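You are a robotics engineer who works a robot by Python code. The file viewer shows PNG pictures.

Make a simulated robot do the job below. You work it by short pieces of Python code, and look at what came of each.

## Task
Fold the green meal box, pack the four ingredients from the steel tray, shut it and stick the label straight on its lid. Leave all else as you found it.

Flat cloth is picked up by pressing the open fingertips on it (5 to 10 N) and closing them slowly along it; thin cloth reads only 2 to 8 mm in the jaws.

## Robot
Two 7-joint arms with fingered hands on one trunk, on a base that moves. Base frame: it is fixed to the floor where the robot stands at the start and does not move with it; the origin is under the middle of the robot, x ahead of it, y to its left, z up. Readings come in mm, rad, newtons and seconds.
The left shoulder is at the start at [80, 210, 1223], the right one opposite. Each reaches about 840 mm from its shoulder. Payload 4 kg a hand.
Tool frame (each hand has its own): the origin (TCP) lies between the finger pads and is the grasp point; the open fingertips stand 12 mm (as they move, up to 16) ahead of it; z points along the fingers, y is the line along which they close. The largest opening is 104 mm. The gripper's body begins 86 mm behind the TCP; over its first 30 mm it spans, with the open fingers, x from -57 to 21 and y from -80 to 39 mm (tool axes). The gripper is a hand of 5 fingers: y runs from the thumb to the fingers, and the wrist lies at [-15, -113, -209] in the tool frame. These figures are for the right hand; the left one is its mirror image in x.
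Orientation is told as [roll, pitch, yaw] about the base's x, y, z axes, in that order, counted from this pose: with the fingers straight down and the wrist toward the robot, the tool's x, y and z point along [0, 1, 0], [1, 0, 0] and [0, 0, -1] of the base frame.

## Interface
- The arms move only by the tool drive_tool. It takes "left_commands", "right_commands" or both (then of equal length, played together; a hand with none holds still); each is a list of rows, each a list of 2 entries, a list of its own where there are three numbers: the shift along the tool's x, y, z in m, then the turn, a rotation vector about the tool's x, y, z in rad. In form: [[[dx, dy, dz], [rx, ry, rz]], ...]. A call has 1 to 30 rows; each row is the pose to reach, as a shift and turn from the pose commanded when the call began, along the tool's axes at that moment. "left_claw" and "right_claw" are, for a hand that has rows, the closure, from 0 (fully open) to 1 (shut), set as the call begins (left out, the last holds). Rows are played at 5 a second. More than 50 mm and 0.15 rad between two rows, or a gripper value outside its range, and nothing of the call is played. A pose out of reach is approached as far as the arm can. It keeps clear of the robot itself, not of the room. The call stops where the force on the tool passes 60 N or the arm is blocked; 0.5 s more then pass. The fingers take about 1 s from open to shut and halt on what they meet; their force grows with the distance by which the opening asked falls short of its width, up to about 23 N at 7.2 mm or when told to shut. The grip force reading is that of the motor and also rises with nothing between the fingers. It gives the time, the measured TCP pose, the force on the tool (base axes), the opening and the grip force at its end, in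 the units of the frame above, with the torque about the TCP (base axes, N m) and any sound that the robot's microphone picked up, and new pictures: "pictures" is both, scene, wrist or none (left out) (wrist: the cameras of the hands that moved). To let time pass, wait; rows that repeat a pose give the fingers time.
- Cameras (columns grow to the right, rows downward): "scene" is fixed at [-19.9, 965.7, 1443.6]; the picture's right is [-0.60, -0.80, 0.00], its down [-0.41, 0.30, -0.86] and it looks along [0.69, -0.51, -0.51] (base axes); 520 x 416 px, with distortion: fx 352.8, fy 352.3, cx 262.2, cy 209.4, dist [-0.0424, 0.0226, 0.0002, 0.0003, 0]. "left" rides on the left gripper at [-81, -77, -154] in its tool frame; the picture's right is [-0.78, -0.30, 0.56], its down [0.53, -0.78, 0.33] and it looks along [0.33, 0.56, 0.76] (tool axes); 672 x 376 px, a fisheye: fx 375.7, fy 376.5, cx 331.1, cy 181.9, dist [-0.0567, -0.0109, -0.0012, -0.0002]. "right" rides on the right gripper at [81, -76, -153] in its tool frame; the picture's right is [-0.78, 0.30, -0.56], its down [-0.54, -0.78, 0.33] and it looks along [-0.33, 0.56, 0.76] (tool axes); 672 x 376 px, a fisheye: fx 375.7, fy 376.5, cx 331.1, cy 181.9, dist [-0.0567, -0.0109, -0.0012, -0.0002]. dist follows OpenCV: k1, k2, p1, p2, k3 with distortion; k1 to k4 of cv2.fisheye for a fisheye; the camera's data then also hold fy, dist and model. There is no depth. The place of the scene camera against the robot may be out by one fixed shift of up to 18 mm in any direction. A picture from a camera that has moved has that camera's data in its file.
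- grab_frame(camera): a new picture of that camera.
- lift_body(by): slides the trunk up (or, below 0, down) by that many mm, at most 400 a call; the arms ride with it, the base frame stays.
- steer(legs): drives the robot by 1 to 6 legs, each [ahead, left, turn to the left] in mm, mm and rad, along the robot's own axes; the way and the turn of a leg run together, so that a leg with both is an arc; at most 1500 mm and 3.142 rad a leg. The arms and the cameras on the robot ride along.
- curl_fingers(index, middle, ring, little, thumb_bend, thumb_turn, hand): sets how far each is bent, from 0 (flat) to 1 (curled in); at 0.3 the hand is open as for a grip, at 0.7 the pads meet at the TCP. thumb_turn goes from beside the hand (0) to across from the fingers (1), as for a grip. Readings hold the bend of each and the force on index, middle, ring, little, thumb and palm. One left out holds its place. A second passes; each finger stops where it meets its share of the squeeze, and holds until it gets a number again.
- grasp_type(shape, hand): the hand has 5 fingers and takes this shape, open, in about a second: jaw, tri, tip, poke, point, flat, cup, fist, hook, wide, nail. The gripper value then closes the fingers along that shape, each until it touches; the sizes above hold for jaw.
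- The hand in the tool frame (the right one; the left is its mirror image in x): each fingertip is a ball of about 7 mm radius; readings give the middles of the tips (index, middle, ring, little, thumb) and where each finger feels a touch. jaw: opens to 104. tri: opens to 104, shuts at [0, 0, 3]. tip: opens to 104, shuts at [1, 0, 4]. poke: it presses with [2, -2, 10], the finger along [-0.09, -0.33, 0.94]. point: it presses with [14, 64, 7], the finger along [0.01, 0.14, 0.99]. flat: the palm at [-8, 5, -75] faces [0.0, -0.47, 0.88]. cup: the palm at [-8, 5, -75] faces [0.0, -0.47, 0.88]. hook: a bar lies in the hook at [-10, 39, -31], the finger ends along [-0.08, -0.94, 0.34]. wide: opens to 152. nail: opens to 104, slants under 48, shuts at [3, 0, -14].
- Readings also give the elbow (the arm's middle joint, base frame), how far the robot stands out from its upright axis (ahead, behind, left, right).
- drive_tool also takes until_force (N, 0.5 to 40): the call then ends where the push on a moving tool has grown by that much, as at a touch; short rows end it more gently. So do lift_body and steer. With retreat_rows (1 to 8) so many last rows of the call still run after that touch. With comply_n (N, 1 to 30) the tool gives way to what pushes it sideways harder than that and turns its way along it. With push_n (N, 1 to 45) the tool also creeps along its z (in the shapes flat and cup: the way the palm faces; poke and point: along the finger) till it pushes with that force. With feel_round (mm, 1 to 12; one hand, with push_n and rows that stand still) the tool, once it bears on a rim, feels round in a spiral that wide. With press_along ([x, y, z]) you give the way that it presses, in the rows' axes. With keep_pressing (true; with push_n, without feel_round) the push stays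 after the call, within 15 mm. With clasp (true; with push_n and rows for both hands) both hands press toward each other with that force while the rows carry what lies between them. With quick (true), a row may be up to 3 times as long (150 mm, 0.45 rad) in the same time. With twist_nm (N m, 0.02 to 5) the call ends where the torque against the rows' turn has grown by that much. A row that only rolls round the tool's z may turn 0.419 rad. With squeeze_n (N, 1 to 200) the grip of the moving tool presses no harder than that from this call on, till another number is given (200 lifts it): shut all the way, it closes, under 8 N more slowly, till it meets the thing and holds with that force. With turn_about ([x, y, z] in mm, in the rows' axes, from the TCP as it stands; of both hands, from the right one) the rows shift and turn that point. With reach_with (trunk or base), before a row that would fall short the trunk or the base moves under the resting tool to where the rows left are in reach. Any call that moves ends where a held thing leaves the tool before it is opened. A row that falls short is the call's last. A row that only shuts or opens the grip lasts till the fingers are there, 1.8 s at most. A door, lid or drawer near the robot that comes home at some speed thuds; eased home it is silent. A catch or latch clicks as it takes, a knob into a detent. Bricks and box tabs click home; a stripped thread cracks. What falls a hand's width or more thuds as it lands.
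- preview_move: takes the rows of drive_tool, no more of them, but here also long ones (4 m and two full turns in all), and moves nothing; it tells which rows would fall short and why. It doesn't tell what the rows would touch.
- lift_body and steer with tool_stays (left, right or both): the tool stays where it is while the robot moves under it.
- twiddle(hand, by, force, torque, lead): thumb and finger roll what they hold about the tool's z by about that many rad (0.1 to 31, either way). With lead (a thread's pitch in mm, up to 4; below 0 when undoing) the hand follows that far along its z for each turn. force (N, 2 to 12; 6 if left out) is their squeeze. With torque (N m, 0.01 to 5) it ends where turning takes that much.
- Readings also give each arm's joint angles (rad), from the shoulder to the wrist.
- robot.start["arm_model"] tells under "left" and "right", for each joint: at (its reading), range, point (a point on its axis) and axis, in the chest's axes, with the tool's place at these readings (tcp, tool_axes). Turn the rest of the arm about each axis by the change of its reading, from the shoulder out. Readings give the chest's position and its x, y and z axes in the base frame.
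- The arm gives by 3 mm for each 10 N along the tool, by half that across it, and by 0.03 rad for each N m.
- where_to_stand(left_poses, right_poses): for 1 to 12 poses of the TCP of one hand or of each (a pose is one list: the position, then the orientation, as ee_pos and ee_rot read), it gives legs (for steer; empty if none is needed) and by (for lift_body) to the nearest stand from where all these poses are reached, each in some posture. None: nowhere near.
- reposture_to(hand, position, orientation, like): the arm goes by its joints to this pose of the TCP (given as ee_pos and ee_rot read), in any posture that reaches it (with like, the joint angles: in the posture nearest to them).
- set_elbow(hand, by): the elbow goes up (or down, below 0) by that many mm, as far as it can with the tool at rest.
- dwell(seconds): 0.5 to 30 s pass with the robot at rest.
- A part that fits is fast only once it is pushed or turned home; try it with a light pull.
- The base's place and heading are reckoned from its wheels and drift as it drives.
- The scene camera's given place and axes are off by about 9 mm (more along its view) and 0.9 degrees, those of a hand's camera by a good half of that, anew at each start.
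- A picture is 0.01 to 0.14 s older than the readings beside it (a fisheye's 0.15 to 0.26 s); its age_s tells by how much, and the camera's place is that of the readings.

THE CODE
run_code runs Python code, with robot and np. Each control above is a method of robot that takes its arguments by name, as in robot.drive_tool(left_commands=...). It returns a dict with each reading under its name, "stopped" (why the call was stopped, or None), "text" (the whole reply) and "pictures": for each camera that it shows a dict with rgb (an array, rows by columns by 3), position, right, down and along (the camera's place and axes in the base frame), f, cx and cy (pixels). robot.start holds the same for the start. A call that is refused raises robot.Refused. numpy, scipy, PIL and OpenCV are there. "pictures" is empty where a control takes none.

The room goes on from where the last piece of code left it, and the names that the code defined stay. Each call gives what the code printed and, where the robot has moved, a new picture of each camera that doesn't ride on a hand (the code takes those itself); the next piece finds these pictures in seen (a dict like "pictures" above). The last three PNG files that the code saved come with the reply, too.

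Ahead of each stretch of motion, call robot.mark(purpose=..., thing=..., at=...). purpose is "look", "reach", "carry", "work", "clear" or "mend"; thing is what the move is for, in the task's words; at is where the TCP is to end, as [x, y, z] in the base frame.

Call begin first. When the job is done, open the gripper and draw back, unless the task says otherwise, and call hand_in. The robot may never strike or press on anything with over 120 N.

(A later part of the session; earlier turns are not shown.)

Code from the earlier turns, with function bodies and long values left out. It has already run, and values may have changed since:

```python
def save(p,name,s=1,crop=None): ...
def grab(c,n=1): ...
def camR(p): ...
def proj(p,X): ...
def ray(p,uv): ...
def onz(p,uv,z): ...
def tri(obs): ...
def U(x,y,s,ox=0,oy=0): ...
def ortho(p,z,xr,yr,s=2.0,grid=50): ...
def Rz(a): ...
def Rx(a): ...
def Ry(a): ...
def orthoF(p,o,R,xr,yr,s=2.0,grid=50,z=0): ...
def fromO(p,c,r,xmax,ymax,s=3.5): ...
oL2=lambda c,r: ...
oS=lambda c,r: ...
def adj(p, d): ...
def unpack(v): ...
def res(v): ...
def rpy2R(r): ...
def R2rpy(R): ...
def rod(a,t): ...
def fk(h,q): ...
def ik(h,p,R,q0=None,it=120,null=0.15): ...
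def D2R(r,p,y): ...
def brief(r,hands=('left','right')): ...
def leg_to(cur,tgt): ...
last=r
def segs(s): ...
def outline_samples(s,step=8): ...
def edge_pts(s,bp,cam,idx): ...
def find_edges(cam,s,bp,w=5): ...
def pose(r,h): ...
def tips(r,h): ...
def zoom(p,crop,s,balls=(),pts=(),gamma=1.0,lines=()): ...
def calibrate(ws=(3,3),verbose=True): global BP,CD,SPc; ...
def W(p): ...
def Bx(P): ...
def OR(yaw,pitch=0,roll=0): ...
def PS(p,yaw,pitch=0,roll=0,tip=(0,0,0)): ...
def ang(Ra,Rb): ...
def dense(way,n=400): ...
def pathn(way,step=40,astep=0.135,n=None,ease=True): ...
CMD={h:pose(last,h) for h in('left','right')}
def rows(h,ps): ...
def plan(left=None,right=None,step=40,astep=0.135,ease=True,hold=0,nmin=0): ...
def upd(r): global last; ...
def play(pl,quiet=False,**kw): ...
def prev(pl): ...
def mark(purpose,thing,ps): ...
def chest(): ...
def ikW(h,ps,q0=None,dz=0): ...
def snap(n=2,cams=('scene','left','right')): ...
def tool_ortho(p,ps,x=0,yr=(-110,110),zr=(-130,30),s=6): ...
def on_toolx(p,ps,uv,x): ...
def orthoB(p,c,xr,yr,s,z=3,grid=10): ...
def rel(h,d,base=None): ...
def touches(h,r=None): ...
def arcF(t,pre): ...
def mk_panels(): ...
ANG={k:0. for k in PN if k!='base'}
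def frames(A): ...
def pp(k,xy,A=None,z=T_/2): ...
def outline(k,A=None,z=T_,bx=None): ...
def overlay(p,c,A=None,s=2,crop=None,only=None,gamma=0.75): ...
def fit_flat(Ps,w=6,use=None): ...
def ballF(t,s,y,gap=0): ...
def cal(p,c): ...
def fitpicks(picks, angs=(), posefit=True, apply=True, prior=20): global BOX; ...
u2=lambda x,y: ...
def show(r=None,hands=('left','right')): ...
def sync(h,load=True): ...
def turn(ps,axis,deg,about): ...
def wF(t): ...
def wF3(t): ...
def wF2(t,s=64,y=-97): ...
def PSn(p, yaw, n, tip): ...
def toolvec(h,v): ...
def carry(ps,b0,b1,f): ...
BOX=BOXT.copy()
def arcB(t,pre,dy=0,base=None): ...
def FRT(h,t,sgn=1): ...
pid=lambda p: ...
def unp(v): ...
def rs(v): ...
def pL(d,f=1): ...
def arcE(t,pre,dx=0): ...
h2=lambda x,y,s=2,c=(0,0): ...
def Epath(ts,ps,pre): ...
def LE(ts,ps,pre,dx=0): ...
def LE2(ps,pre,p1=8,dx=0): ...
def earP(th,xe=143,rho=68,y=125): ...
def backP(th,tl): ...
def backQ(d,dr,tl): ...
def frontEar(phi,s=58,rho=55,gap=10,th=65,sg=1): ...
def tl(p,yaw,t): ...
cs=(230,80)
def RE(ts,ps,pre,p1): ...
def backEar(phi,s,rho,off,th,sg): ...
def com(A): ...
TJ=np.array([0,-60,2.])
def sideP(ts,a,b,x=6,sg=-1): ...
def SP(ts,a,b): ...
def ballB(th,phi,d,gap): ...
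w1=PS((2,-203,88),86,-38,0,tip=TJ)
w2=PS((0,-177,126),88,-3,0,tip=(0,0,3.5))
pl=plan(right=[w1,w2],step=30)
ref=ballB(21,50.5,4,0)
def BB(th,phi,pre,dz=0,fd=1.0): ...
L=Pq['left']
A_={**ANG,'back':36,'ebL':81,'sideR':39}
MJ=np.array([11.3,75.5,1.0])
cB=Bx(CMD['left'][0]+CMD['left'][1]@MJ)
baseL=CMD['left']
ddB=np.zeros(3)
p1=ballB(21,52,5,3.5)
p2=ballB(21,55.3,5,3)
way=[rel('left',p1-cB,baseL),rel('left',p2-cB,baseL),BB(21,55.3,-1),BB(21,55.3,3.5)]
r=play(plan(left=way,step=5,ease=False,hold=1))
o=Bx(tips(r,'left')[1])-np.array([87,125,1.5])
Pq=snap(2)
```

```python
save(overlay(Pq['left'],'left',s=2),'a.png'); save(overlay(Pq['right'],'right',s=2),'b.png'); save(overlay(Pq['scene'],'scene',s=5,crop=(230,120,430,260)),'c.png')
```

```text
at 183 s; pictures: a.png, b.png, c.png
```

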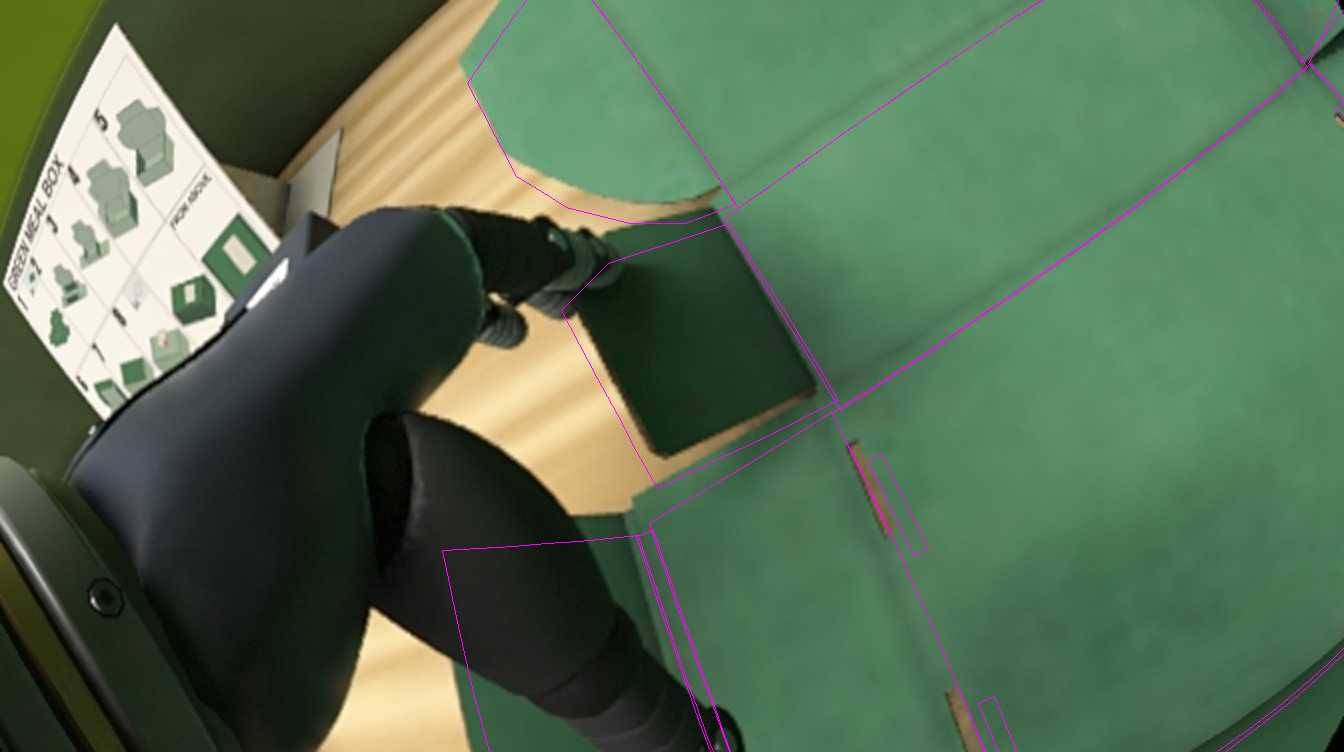

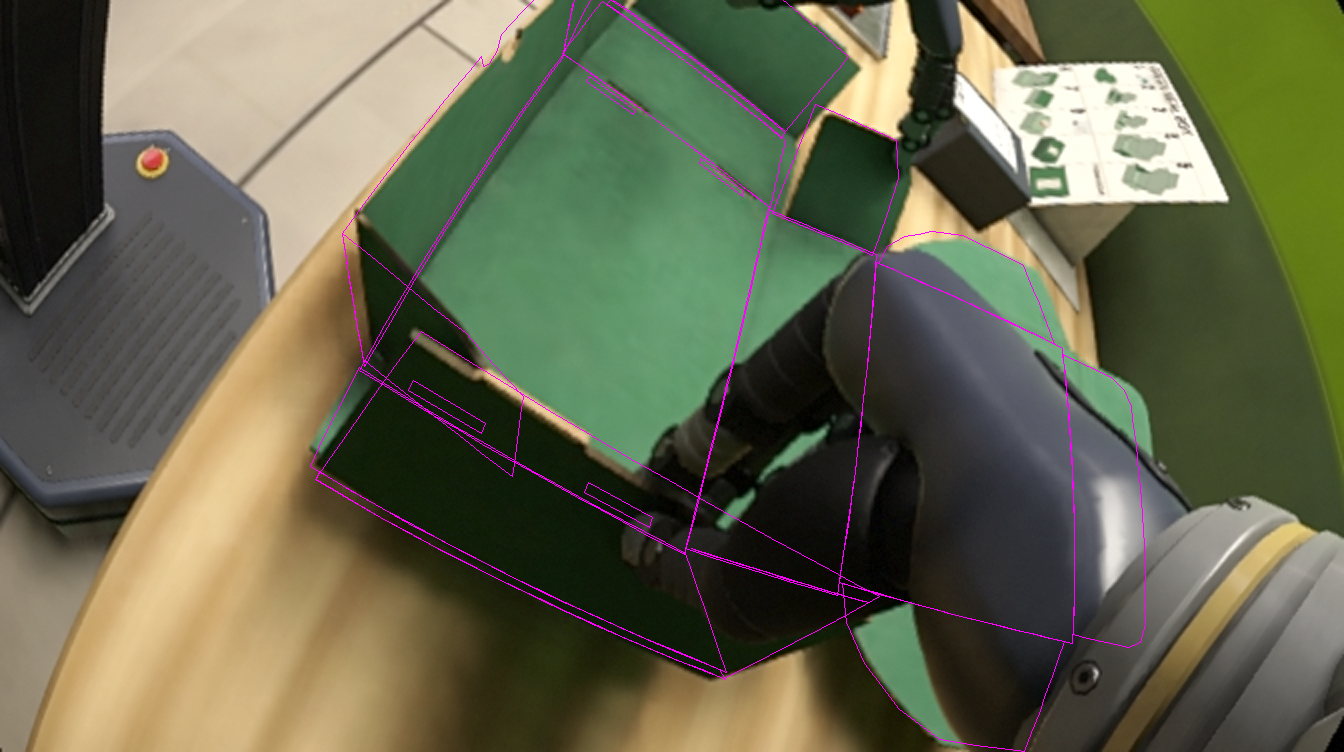

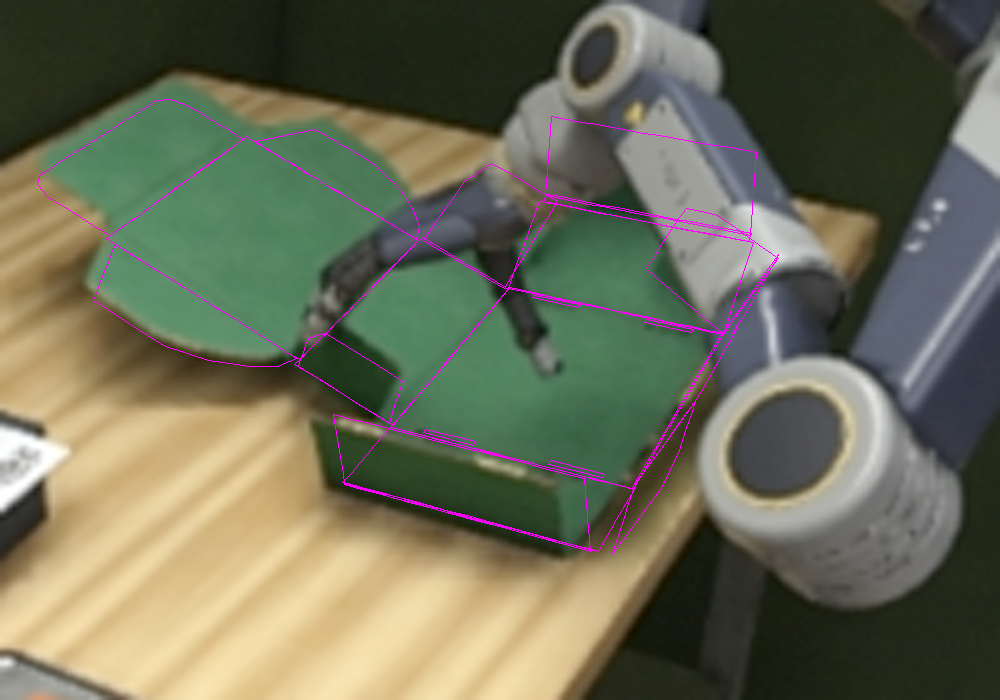

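```python
L=Pq['left'];Rr=Pq['right'];S=Pq['scene']; cs2=(230,120)
picks=[('left',L,'base',(45.5,121.3),3,h2(869,490)),('left',L,'sideL',(87.5,211.5),3,h2(632,497)),('left',L,'ebL',(90.3,206.5),1.5,h2(660,458)),('left',L,'dustL',(307,190.2),1.5,h2(460,62)),('left',L,'back',(170,119),3,h2(724,184)),('left',L,'base',(87,-126),3,h2(1309,63)),('left',L,'base',(88.5,125),3,h2(817,388)),
('scene',S,'inL',(81,298),1.5,h2(311,417,5,cs2)),('scene',S,'inL',(-81,298),1.5,h2(558,478,5,cs2)),('scene',S,'dustL',(307,190.2),1.5,h2(86,281,5,cs2)),
('right',Rr,'ebL',(90.3,206.5),1.5,h2(826,114)),('right',Rr,'inL',(81,298),1.5,h2(861,67)),('right',Rr,'front',(-169.4,-125),1.5,h2(358,211)),('right',Rr,'sideR',(-87.5,-211.5),1.5,h2(312,447))]
bx,A=fitpicks(picks,('back','ebL','lid','front','sideR'),prior=30)
show()
IXL=np.array([-8.5,87,-15.])
for th,pt in ((22,6),(55,6),(90,0)):
    for yw in (0,10):
        p=backEar(90,77,72,0,th,1); ps=PS(p,yw,pt,-28,tip=IXL)
        q,ep,er,pts=ikW('left',ps); print(th,yw,p.round(0),np.round(q,2),round(ep,1),'elbow',pts[3].round(0),'wrist',pts[5].round(0))
print(Bx(PS((0,0,0),0,0,-28)[0]+PS((0,0,0),0,0,-28)[1]@np.array([20,0,0])))
```

```text
shift [5.22 6.72] turn -2.18 {'back': 23.9, 'ebL': 65.1, 'lid': 0.0, 'front': 68.0, 'sideR': 36.8} res [2.9 0.4 0.4 1.  4.5 3.5 0.8 1.  1.1 0.8 1.7 0.5 0.3 0. ]
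t 183.0 stopped None []
  left tcp [ 42.2 151.9  88. ] ypr [ 2.2  0.2 -0.5] err [-0.5 -1.2  0.3] F [ 0.4  0.4 -0.2] open 135.7 ff [0.1, 0.3, 0.0, 0.0, 0.0, 0.0]
     tips [[114.8, 147.0, 92.1], [118.2, 165.5, 86.2], [114.9, 183.7, 92.3], [104.8, 200.0, 111.4], [-36.2, 151.2, 95.3]] q [1.072, 0.747, -1.609, 1.984, 0.283, -1.429, 0.885] elbow [-248.  394.  203.]
   touches left [(1, [116.0, 159.6, 96.2], 'off', [-2.1, -5.9, 10.1])]
  right tcp [   0.2 -182.6  130.2] ypr [90.3 -3.3 -0.1] err [-1.6  1.4  0.7] F [-0.5  0.1 -0.2] open 0.0 ff [6.5, 2.8, 3.1, 0.0, 12.9, 0.0]
     tips [[-4.8, -180.4, 125.8], [10.9, -179.5, 126.0], [28.3, -179.3, 129.9], [42.0, -150.9, 143.3], [0.0, -193.7, 126.5]] q [0.733, 0.705, -0.796, 1.557, 1.269, -1.84, -1.178] elbow [-242. -349.  185.]
   touches right [(0, [-4.5, -184.6, 127.2], 'off', [0.3, -4.2, 1.4]), (1, [10.0, -185.2, 127.6], 'off', [-0.9, -5.7, 1.6]), (2, [28.1, -184.8, 131.2], 'off', [-0.2, -5.5, 1.3]), (4, [0.6, -188.7, 126.3], 'off', [0.6, 5.0, -0.2])]
22 0 [131. 125.  97.] [ 0.64  0.19 -0.54  1.87  0.5  -1.44  0.26] 0.0 elbow [-310.  240.  125.] wrist [-51. 237. 278.]
22 10 [131. 125.  97.] [ 0.49  0.12 -0.48  1.94  0.3  -1.38  0.48] 0.0 elbow [-325.  225.  123.] wrist [-68. 203. 278.]
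55 0 [ 72. 125. 106.] [ 1.46  0.94 -1.88  2.09  0.77 -0.95  0.98] 0.0 elbow [-315.  454.  251.] wrist [-110.  237.  287.]
55 10 [ 72. 125. 106.] [ 1.42  0.85 -1.92  2.15  0.49 -1.07  1.29] 0.0 elbow [-307.  438.  231.] wrist [-127.  203.  287.]
90 0 [ 15. 125.  78.] [ 1.6   1.11 -2.35  2.18  0.23 -0.62  1.42] 0.0 elbow [-344.  484.  303.] wrist [-185.  237.  239.]
90 10 [ 15. 125.  78.] [ 1.53  1.02 -2.42  2.23 -0.06 -0.86  1.76] 0.0 elbow [-325.  472.  278.] wrist [-202.  200.  239.]
[-0.   17.66 -9.39]
at 183 s; pictures: none, as the robot has not moved
```

```python
mark('mend','green meal box: left back ear',CMD['left'])
r=upd(robot.curl_fingers(hand='left',index=0.02)); show(r,['left']); ft=np.array(r['left_fingertips']); print(ft)
IXL=ft[0].copy(); MJ=np.array([11.2,75,1.0])
for pt in (30,0):
  for rl in (-10,-14,-18,-22):
    R=Rz(-BOX[3])@OR(0,pt,rl); print(pt,rl,(R@(IXL-MJ)).round(1),'thumb',(R@(ft[4]-IXL)).round(1))
Pq=snap(2); save(overlay(Pq['left'],'left',s=2),'a.png')
```

```text
t 184.3 stopped None []
  left tcp [ 42.2 152.   88. ] ypr [ 2.2  0.2 -0.5] err [-0.5 -1.1  0.3] F [-0.5  0.3 -0.5] open 151.2 ff [0.0, 0.4, 0.1, 0.0, 0.0, 0.0]
     tips [[130.0, 144.6, 102.2], [118.2, 165.6, 86.2], [114.9, 183.8, 92.3], [104.8, 200.0, 111.4], [-36.1, 151.3, 95.3]] q [1.072, 0.749, -1.609, 1.984, 0.284, -1.429, 0.883] elbow [-248.  394.  203.]
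     mean F [ 0.33  0.18 -0.03]
[[-10.9  87.4 -14.4]
 [ 10.7  76.5   1.5]
 [ 28.9  73.9  -4.8]
 [ 45.4  64.4 -24. ]
 [  2.3 -78.3  -7.1]]
30 -10 [ 20.2 -19.1  10.3] thumb [-148.2   11.7   74.6]
30 -14 [ 20.9 -17.7  11.4] thumb [-148.6   11.    74. ]
30 -18 [ 21.5 -16.3  12.4] thumb [-149.    10.3   73.3]
30 -22 [ 22.  -14.7  13.3] thumb [-149.4    9.5   72.7]
0 -10 [ 12.4 -19.1  19. ] thumb [-165.7   11.7   -9.5]
0 -14 [ 12.4 -17.7  20.3] thumb [-165.7   11.   -10.3]
0 -18 [ 12.4 -16.3  21.5] thumb [-165.7   10.3  -11. ]
0 -22 [ 12.4 -14.7  22.6] thumb [-165.7    9.5  -11.7]
at 184 s; pictures: scene, a.png
```

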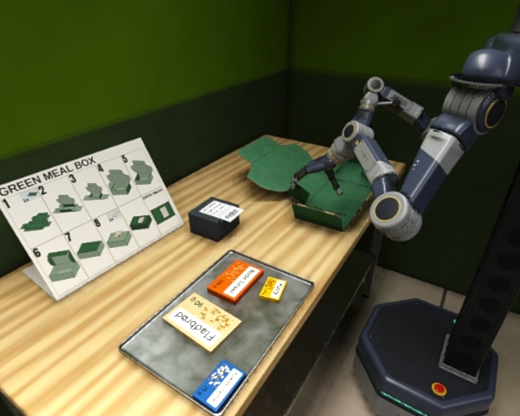

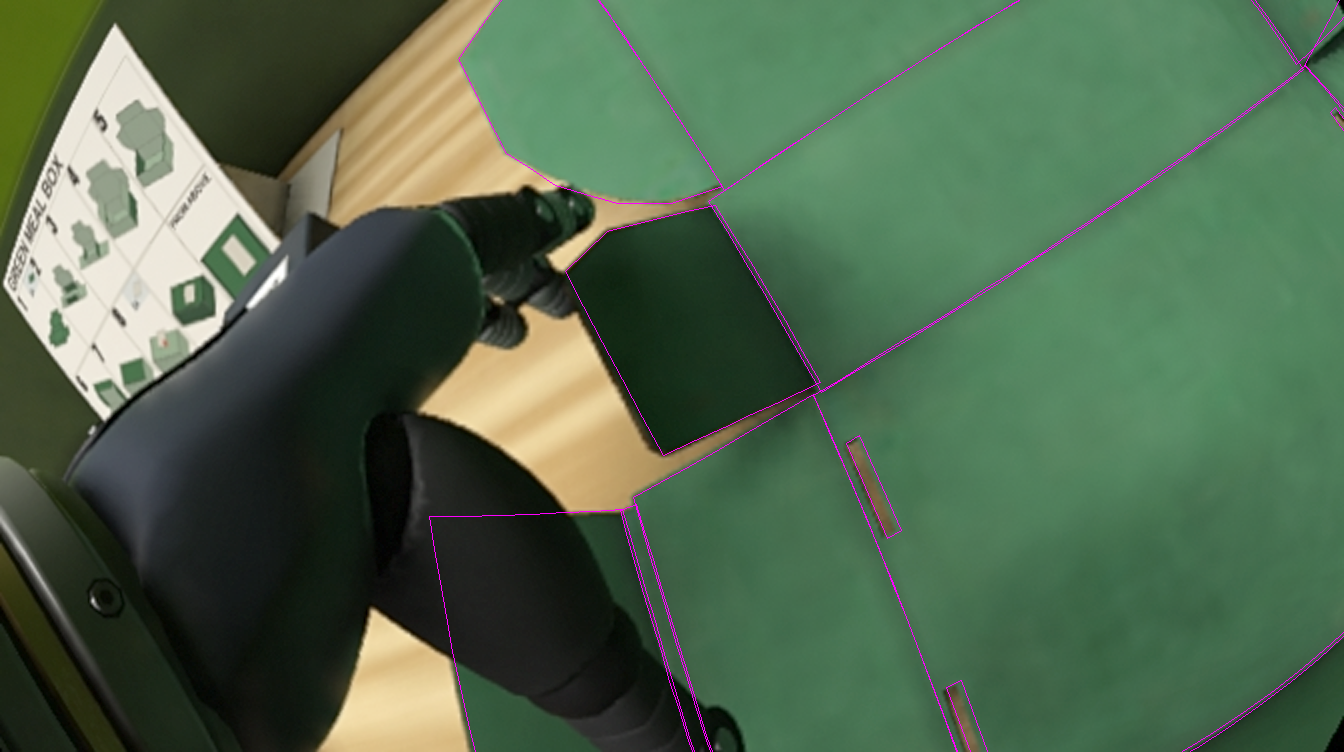

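```python
sync('left',False)
def VP(th,s,rho,pt,ymid=133.3,yaw=4,rl=-28):
    R=OR(yaw,pt,rl); v=Rz(-BOX[3])@R@(IXL-MJ); p=backEar(90,s,rho,0,th,1); p[1]=ymid+v[1]
    return (W(p)-R@IXL,R)
pm=backEar(77,62,68,8.3,24,1)
way=[PS(pm,3,12,-14,tip=MJ),VP(24,88,63,25)]
for w in way: print(Bx(w[0]+w[1]@MJ).round(1),Bx(w[0]+w[1]@IXL).round(1))
mark('work','green meal box: left back ear',way[-1])
pl=plan(left=way,step=15,astep=0.11); prev(pl)
r=play(pl); show(r,['right'])
Pq=snap(2); ANG['ebL']=90; save(overlay(Pq['left'],'left',s=2),'a.png'); save(overlay(Pq['right'],'right',s=2),'b.png'); save(overlay(Pq['scene'],'scene',s=5,crop=(230,120,430,260)),'c.png')
```

```text
[117.5 148.4  85.5] [134.7 131.5 102.8]
[119.6 133.3  78.4] [141.8 122.5  94.8]
7 rows: every row is in reach
t 186.4 stopped None []
  left tcp [ 54.6 119.  116.7] ypr [  4.2  24.8 -27.6] err [-0.4 -0.3  1.1] F [ 0.9  0.3 -0.1] open 158.2 ff [0.0, 0.3, 0.1, 0.1, 0.1, 0.0]
     tips [[149.5, 125.8, 99.4], [124.7, 135.1, 79.8], [115.6, 151.4, 77.4], [109.2, 174.5, 89.9], [-14.5, 119.3, 154.3]] q [0.916, 0.792, -1.182, 1.696, 0.948, -1.499, 0.878] elbow [-215.  377.  207.]
   touches left [(1, [125.1, 129.2, 82.0], 'off', [0.4, -5.9, 2.1])]
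t 186.4 stopped None []
  right tcp [  -0.4 -183.   130.6] ypr [90.2 -3.2  0.4] err [-2.2  0.9  1.1] F [-0.8 -0.4 -0.8] open 0.0 ff [7.7, 2.5, 2.9, 0.0, 13.3, 0.1]
     tips [[-5.5, -180.8, 126.3], [11.0, -181.0, 127.0], [26.6, -180.3, 130.9], [43.2, -153.4, 143.6], [0.5, -192.3, 127.5]] q [0.733, 0.703, -0.796, 1.557, 1.269, -1.841, -1.176] elbow [-246. -351.  184.]
   touches right [(0, [-5.1, -184.4, 127.6], 'off', [0.3, -3.6, 1.3]), (1, [9.9, -186.2, 127.5], 'off', [-1.2, -5.2, 0.5]), (2, [26.7, -185.8, 131.5], 'off', [0.1, -5.4, 0.6]), (4, [1.1, -189.3, 125.8], 'off', [0.6, 3.0, -1.6])]
at 186 s; pictures: scene, a.png, b.png, c.png
```

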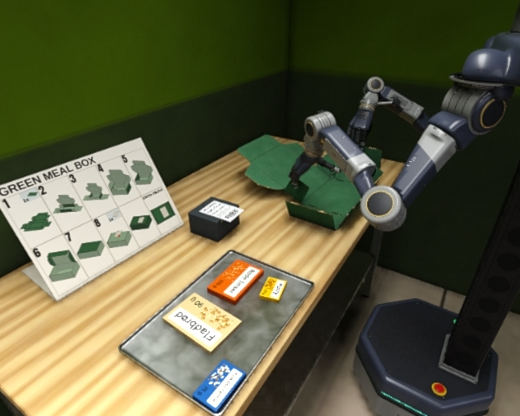

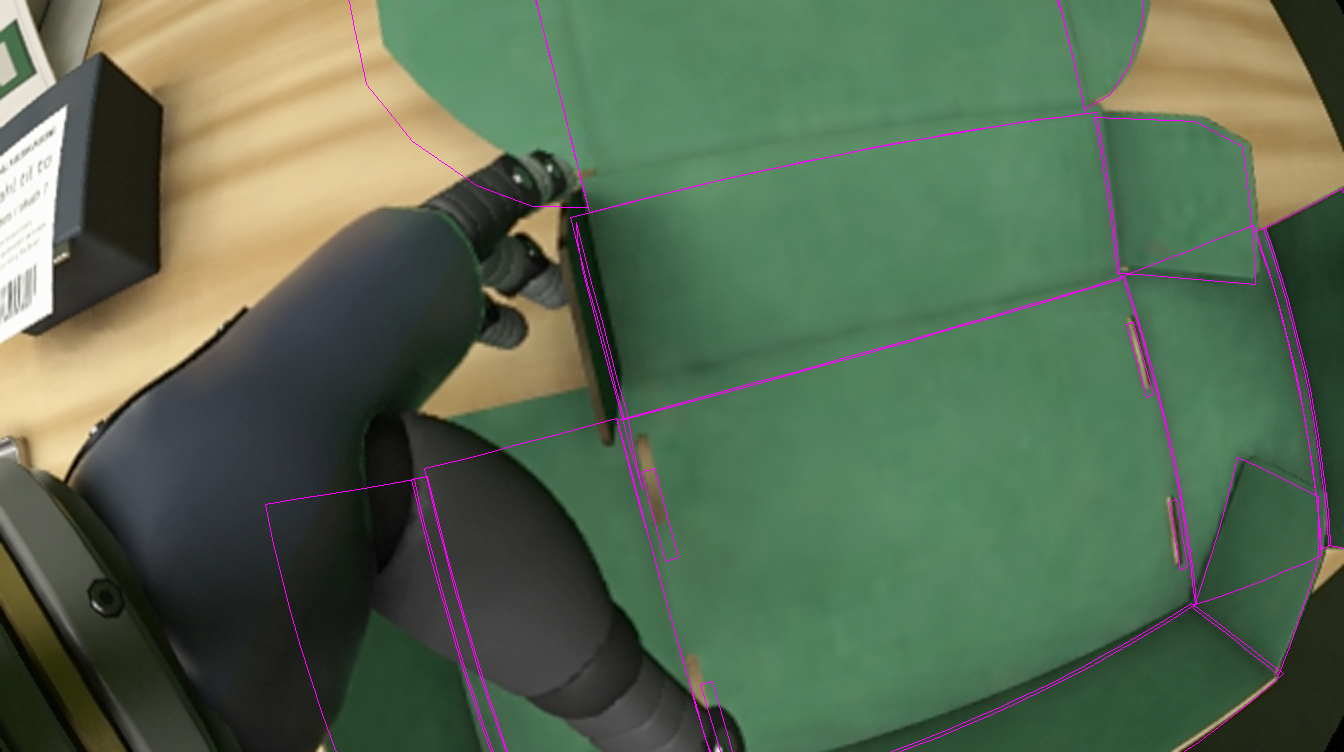

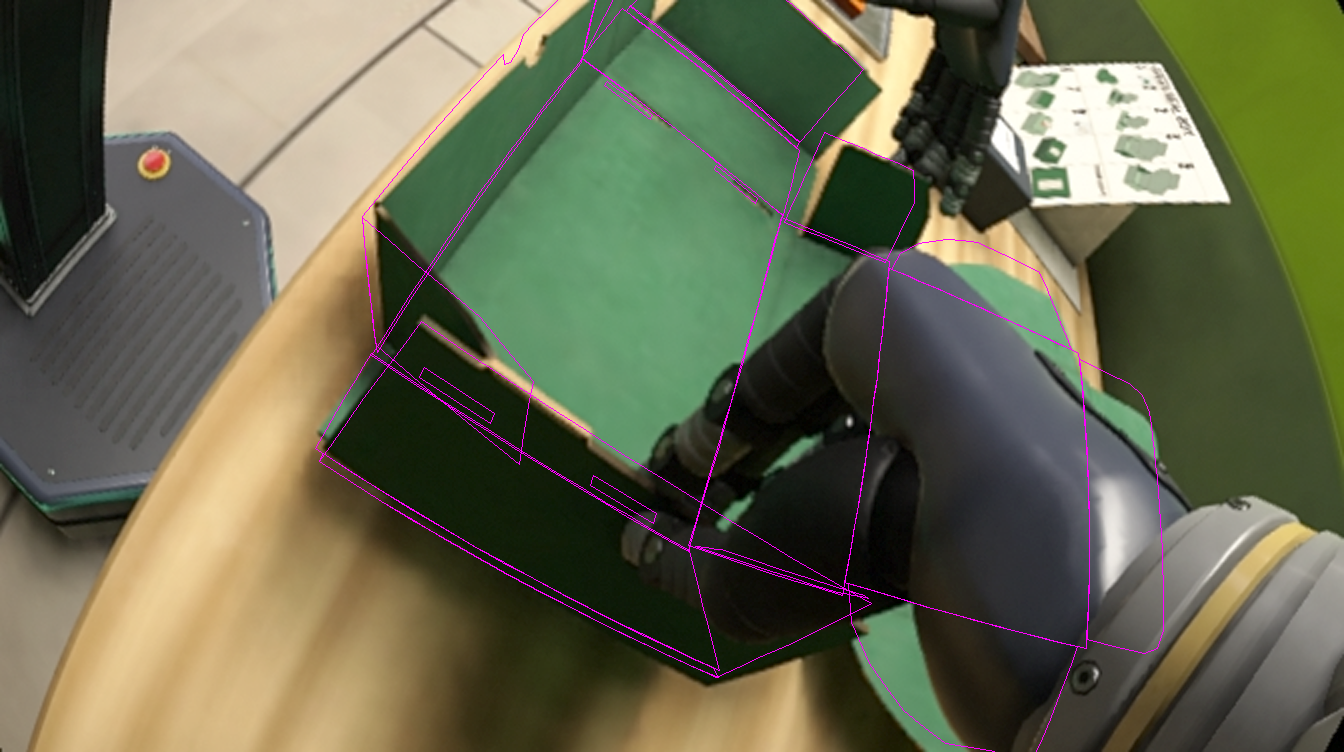

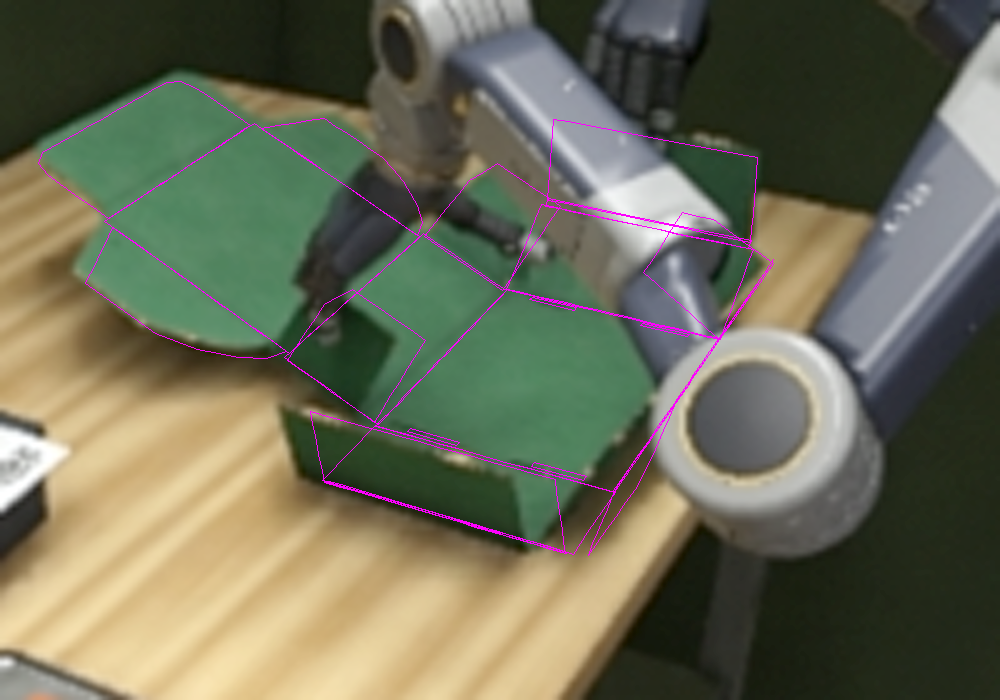

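```python
L=Pq['left'];Rr=Pq['right'];S=Pq['scene']
picks=[('left',L,'base',(45.5,121.3),3,h2(651,480)),('left',L,'base',(45.5,-121.3),3,h2(1139,355)),('left',L,'base',(-45.5,-121.3),3,h2(1174,532)),('left',L,'ebL',(90.3,206.5),1.5,h2(606,440)),('left',L,'dustL',(245,190.2),1.5,h2(384,44)),('left',L,'back',(170,119),3,h2(595,173)),('left',L,'ebR',(151.6,-206.5),1.5,h2(1251,145)),('left',L,'front',(-169.4,-125),1.5,h2(1279,676)),
('scene',S,'inL',(81,298),1.5,h2(278,405,5,cs2)),('scene',S,'inL',(-81,298),1.5,h2(514,473,5,cs2)),('scene',S,'dustL',(307,190.2),1.5,h2(73,270,5,cs2)),
('right',Rr,'ebL',(90.3,206.5),1.5,h2(845,145)),('right',Rr,'inL',(81,298),1.5,h2(880,89)),('right',Rr,'front',(-169.4,-125),1.5,h2(379,205)),('right',Rr,'sideR',(-87.5,-211.5),1.5,h2(319,434))]
bx,A=fitpicks(picks,('back','ebL','lid','front','sideR','ebR'),prior=30)
show(None,['left']); ft=np.array(last['left_fingertips']); print(ft)
def earc(p,th):
    o=Bx(p)-np.array([87,125,1.5]); t=np.radians(th); return np.array([o@[np.cos(t),0,np.sin(t)],o@[-np.sin(t),0,np.cos(t)],o[1]]).round(1)
print([earc(p,ANG['back']) for p in tips(last,'left')[:2]])
save(overlay(L,'left',s=4,crop=(200,40,400,250)),'a.png')
```

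```text
shift [8.62 1.6 ] turn -2.93 {'back': 23.0, 'ebL': 85.4, 'lid': 2.8, 'front': 69.3, 'sideR': 36.9, 'ebR': 56.5} res [0.7 0.2 0.9 0.9 2.  1.4 2.2 2.6 0.7 0.7 0.5 0.8 1.  0.7 0.3]
t 186.4 stopped None []
  left tcp [ 39.9 119.6 116.7] ypr [  7.1  24.8 -27.6] err [-0.4 -0.3  1.1] F [ 0.9  0.3 -0.1] open 158.2 ff [0.0, 0.3, 0.1, 0.1, 0.1, 0.0]
     tips [[134.3, 131.2, 99.4], [109.1, 139.2, 79.8], [99.2, 155.1, 77.4], [91.6, 177.9, 89.9], [-29.1, 116.4, 154.3]] q [0.916, 0.792, -1.182, 1.696, 0.948, -1.499, 0.878] elbow [-243.  364.  207.]
   touches left [(1, [109.8, 133.4, 82.0], 'off', [0.7, -5.8, 2.1])]
[[-11.4  93.6 -21.3]
 [ 11.3  80.   -1.8]
 [ 28.9  73.9  -4.8]
 [ 45.4  64.4 -24. ]
 [  2.3 -78.3  -7.1]]
[array([81.8, 71.5,  6.2]), array([51. , 63.4, 14.2])]
at 186 s; pictures: a.png
```

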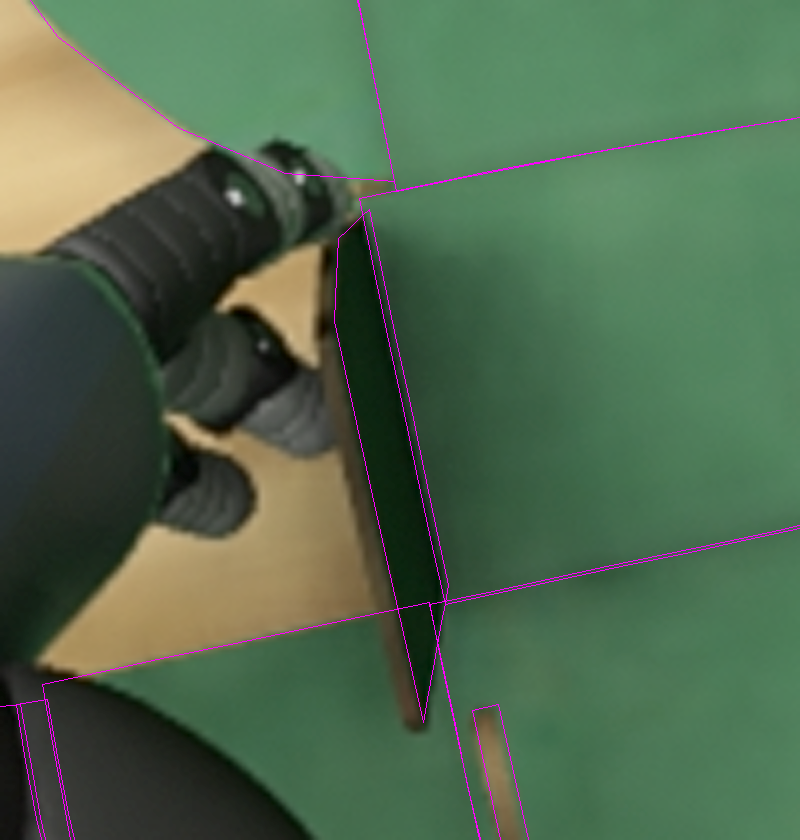

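```python
sync('left',False); IXL=ft[0].copy(); MJ=ft[1].copy()
def VP(th,s,rho,pt,ymid=136.5,yaw=4,rl=-25.5):
    R=OR(yaw,pt,rl); v=Rz(-BOX[3])@R@(IXL-MJ); p=backEar(90,s,rho,0,th,1); p[1]=ymid+v[1]
    return (W(p)-R@IXL,R)
way=[VP(23,84,64,25,138.5,6,-27),VP(24,82,60,24,138,5,-26),VP(31,81,59,22),VP(42,80.6,58,18),VP(55,80.6,57,14)]
for w in way: print(Bx(w[0]+w[1]@MJ).round(1),Bx(w[0]+w[1]@IXL).round(1))
mark('work','green meal box: back wall',VP(90,81,55,2))
pl=plan(left=way,step=9,astep=0.11); prev(pl)
r=play(pl); show(r,['right'])
Pq=snap(2); ANG['ebL']=87; ANG['back']=55; save(overlay(Pq['left'],'left',s=2),'a.png'); save(overlay(Pq['right'],'right',s=2),'b.png'); save(overlay(Pq['scene'],'scene',s=4,crop=(230,80,450,270)),'c.png')
```

```text
[114.2 138.5  73.9] [139.3 129.7  93.2]
[113.  138.   70.1] [137.5 128.2  89.7]
[102.4 136.5  73.5] [126.  126.   93.8]
[ 85.9 136.5  76.7] [108.1 125.9  98.5]
[ 65.9 136.5  76.9] [ 86.5 125.8 100.2]
9 rows: every row is in reach
t 188.8 stopped None []
  left tcp [ -9.9 121.8  98.8] ypr [  3.6  13.8 -25.5] err [ 0.1  1.6 -0.6] F [1.  1.  0.3] open 164.3 ff [0.5, 0.3, 0.0, 0.0, 0.1, 0.0]
     tips [[93.6, 132.1, 104.4], [63.2, 137.1, 75.0], [58.0, 154.3, 73.3], [49.8, 177.0, 85.5], [-84.8, 122.2, 122.8]] q [1.244, 0.578, -1.424, 1.972, 0.73, -1.422, 0.721] elbow [-322.  348.  169.]
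   touches left [(0, [91.5, 131.2, 98.6], 'off', [-2.1, -1.0, -5.8])]
t 188.8 stopped None []
  right tcp [   0.5 -185.4  130.2] ypr [93.1 -3.2  0.5] err [-2.1  0.3  0.7] F [-1.1 -0.6  0.6] open 0.0 ff [6.8, 2.8, 3.6, 0.1, 13.9, 0.1]
     tips [[-4.6, -183.4, 125.9], [11.9, -182.8, 126.6], [27.3, -181.4, 130.4], [42.4, -154.6, 143.2], [1.8, -194.6, 126.0]] q [0.731, 0.705, -0.796, 1.553, 1.271, -1.841, -1.178] elbow [-236. -365.  184.]
   touches right [(0, [-4.2, -187.6, 127.8], 'off', [0.4, -4.2, 2.0]), (1, [11.6, -187.1, 128.3], 'off', [-0.2, -4.3, 1.7]), (2, [27.8, -187.3, 131.1], 'off', [0.4, -5.9, 0.7]), (4, [1.9, -191.6, 126.4], 'off', [0.1, 3.0, 0.5])]
at 189 s; pictures: scene, a.png, b.png, c.png
```

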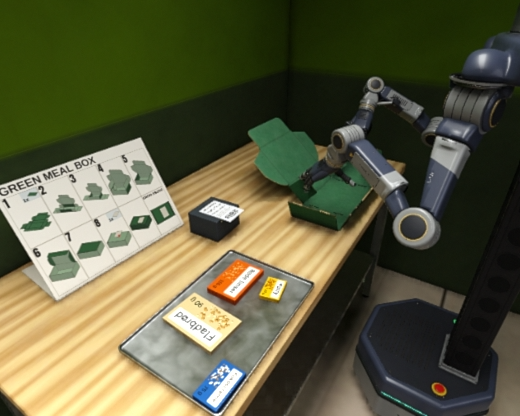

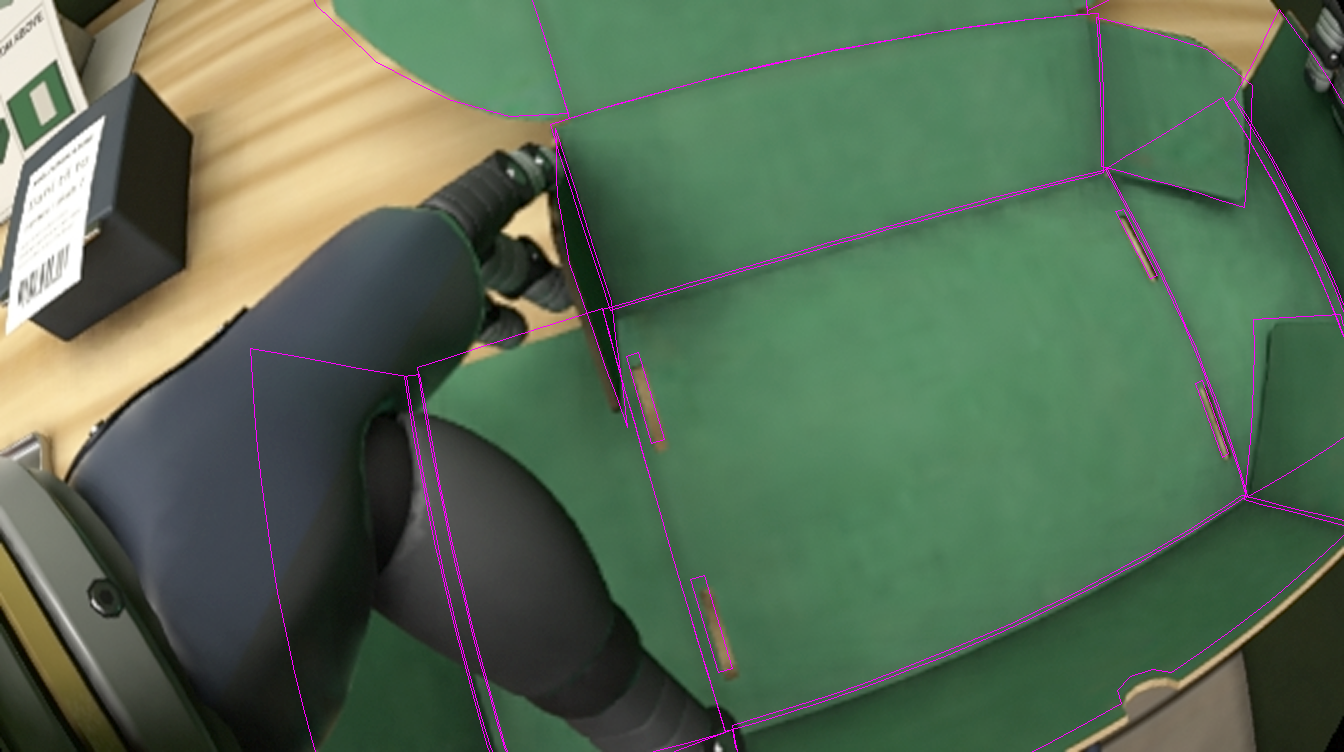

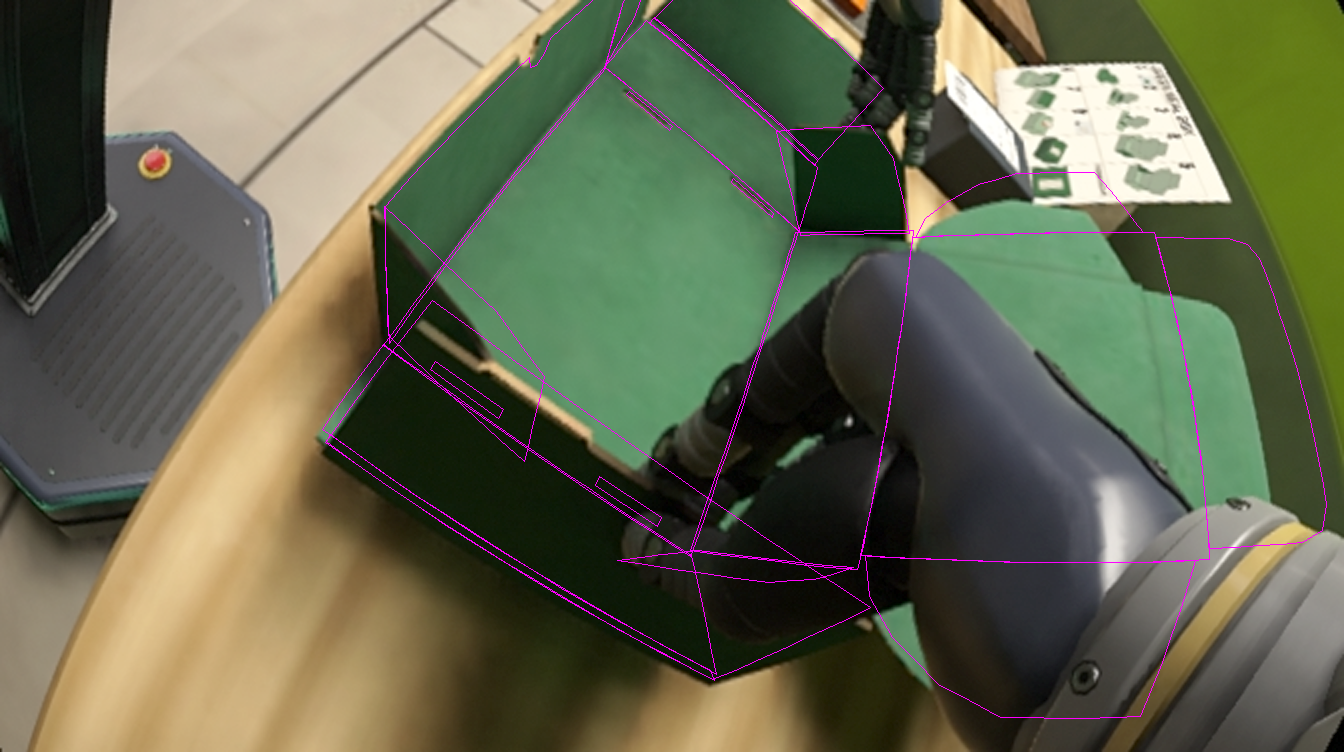

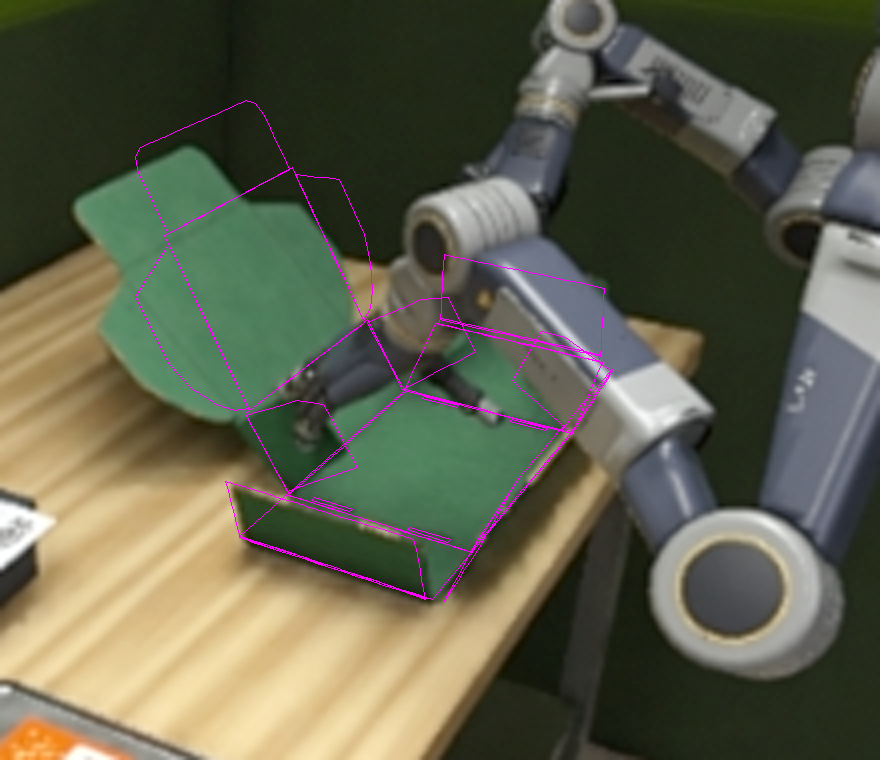

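```python
L=Pq['left'];Rr=Pq['right'];S=Pq['scene']; ANG['back']=45
picks=[('left',L,'base',(45.5,121.3),3,h2(649,405)),('left',L,'base',(-45.5,121.3),3,h2(718,632)),('left',L,'base',(45.5,-121.3),3,h2(1138,248)),('left',L,'base',(-45.5,-121.3),3,h2(1213,423)),('left',L,'ebL',(90.3,206.5),1.5,h2(616,410)),('left',L,'back',(170,119),3,h2(567,119)),('left',L,'ebR',(151.6,-206.5),1.5,h2(1242,75)),('left',L,'front',(-159,0),1.5,h2(1143,683)),
('scene',S,'dustL',(307,190.2),1.5,h2(101,325,4,cs)),('scene',S,'tuck',(417,-92),1.5,h2(188,147,4,cs)),
('right',Rr,'ebL',(90.3,206.5),1.5,h2(792,131)),('right',Rr,'front',(-169.4,-125),1.5,h2(373,208))]
bx,A=fitpicks(picks,('back','ebL','lid','front','ebR'),prior=30)
sync('left',False); ft=np.array(last['left_fingertips']); IXL=ft[0].copy(); MJ=ft[1].copy(); print(ft)
e0=earc(tips(last,'left')[0],ANG['back']); print(e0)
def VP2(th,s,rho,pt,y):
    R=OR(3.6,pt,-24); p=backEar(90,s,rho,0,th,1); p[1]=y
    return (W(p)-R@IXL,R)
t0=ANG['back']; y0=125+e0[2]
way=[VP2(t0+(78-t0)*f,e0[0]-1.2-1.5*f,e0[1]-1-2.5*f,14-6*f,y0-2*f) for f in (0.15,0.45,0.75,1)]
for w in way: print(Bx(w[0]+w[1]@MJ).round(1),Bx(w[0]+w[1]@IXL).round(1),Bx(w[0]+w[1]@ft[4]).round(1))
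pl=plan(left=way,step=11,astep=0.11); prev(pl)
r=play(pl); show(r,['right'])
Pq=snap(2); ANG['back']=74; save(overlay(Pq['left'],'left',s=2),'a.png'); save(overlay(Pq['right'],'right',s=2),'b.png'); save(overlay(Pq['scene'],'scene',s=4,crop=(230,80,450,270)),'c.png')
```

```text
shift [-2.97 -1.56] turn 0.20 {'back': 47.8, 'ebL': 86.2, 'lid': -7.2, 'front': 69.9, 'ebR': 66.5} res [0.8 0.8 1.4 1.7 1.1 0.9 2.7 3.3 0.4 0.2 3.  1.9]
[[ -9.6  99.6 -28.9]
 [ 12.   77.4   0.4]
 [ 28.9  73.9  -4.8]
 [ 45.4  64.4 -24. ]
 [  2.3 -78.3  -7.1]]
[82.9 61.7  8.3]
[ 59.  138.9  73.3] [ 89.1 133.  102.9] [-89.6 123.8 119.1]
[ 44.4 138.4  70.7] [ 73.5 132.4 101.2] [-105.5  123.1  111.7]
[ 30.3 137.9  65.7] [ 58.5 131.8  97.1] [-120.8  122.5  102.1]
[ 19.4 137.4  59.9] [ 46.7 131.3  92. ] [-132.6  122.    92.3]
6 rows: every row is in reach
t 190.5 stopped None []
  left tcp [-56.6 121.4  78.7] ypr [  3.9   7.  -23.9] err [-0.9 -0.5  2.8] F [-0.8  1.3  4.2] open 158.9 ff [4.9, 0.1, 0.0, 0.1, 0.0, 0.0]
     tips [[40.7, 119.8, 94.8], [15.8, 134.3, 64.7], [13.7, 154.6, 62.4], [4.0, 176.9, 74.3], [-133.8, 121.0, 93.7]] q [1.77, 0.55, -1.993, 2.157, 0.543, -1.222, 0.7] elbow [-402.  349.  173.]
   touches left [(0, [42.0, 120.4, 89.8], 'off', [1.4, 0.6, -5.0])]
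t 190.5 stopped None []
  right tcp [   1.7 -183.6  129.9] ypr [92.9 -3.2  0.4] err [-3.3  0.6  0.4] F [-0.4 -0.3 -0.5] open 0.0 ff [7.1, 2.1, 3.5, 0.0, 13.2, 0.1]
     tips [[-3.5, -181.6, 125.6], [13.6, -179.8, 126.0], [29.9, -180.0, 130.3], [43.6, -154.4, 143.0], [2.9, -192.8, 125.7]] q [0.731, 0.707, -0.796, 1.55, 1.269, -1.84, -1.18] elbow [-235. -363.  184.]
   touches right [(0, [-2.5, -185.7, 126.5], 'off', [0.9, -4.1, 1.0]), (1, [12.8, -185.8, 126.3], 'off', [-0.8, -6.0, 0.3]), (2, [28.9, -185.7, 131.2], 'off', [-1.0, -5.6, 0.9]), (4, [3.4, -188.9, 125.5], 'off', [0.5, 3.8, -0.2])]
at 190 s; pictures: scene, a.png, b.png, c.png
```

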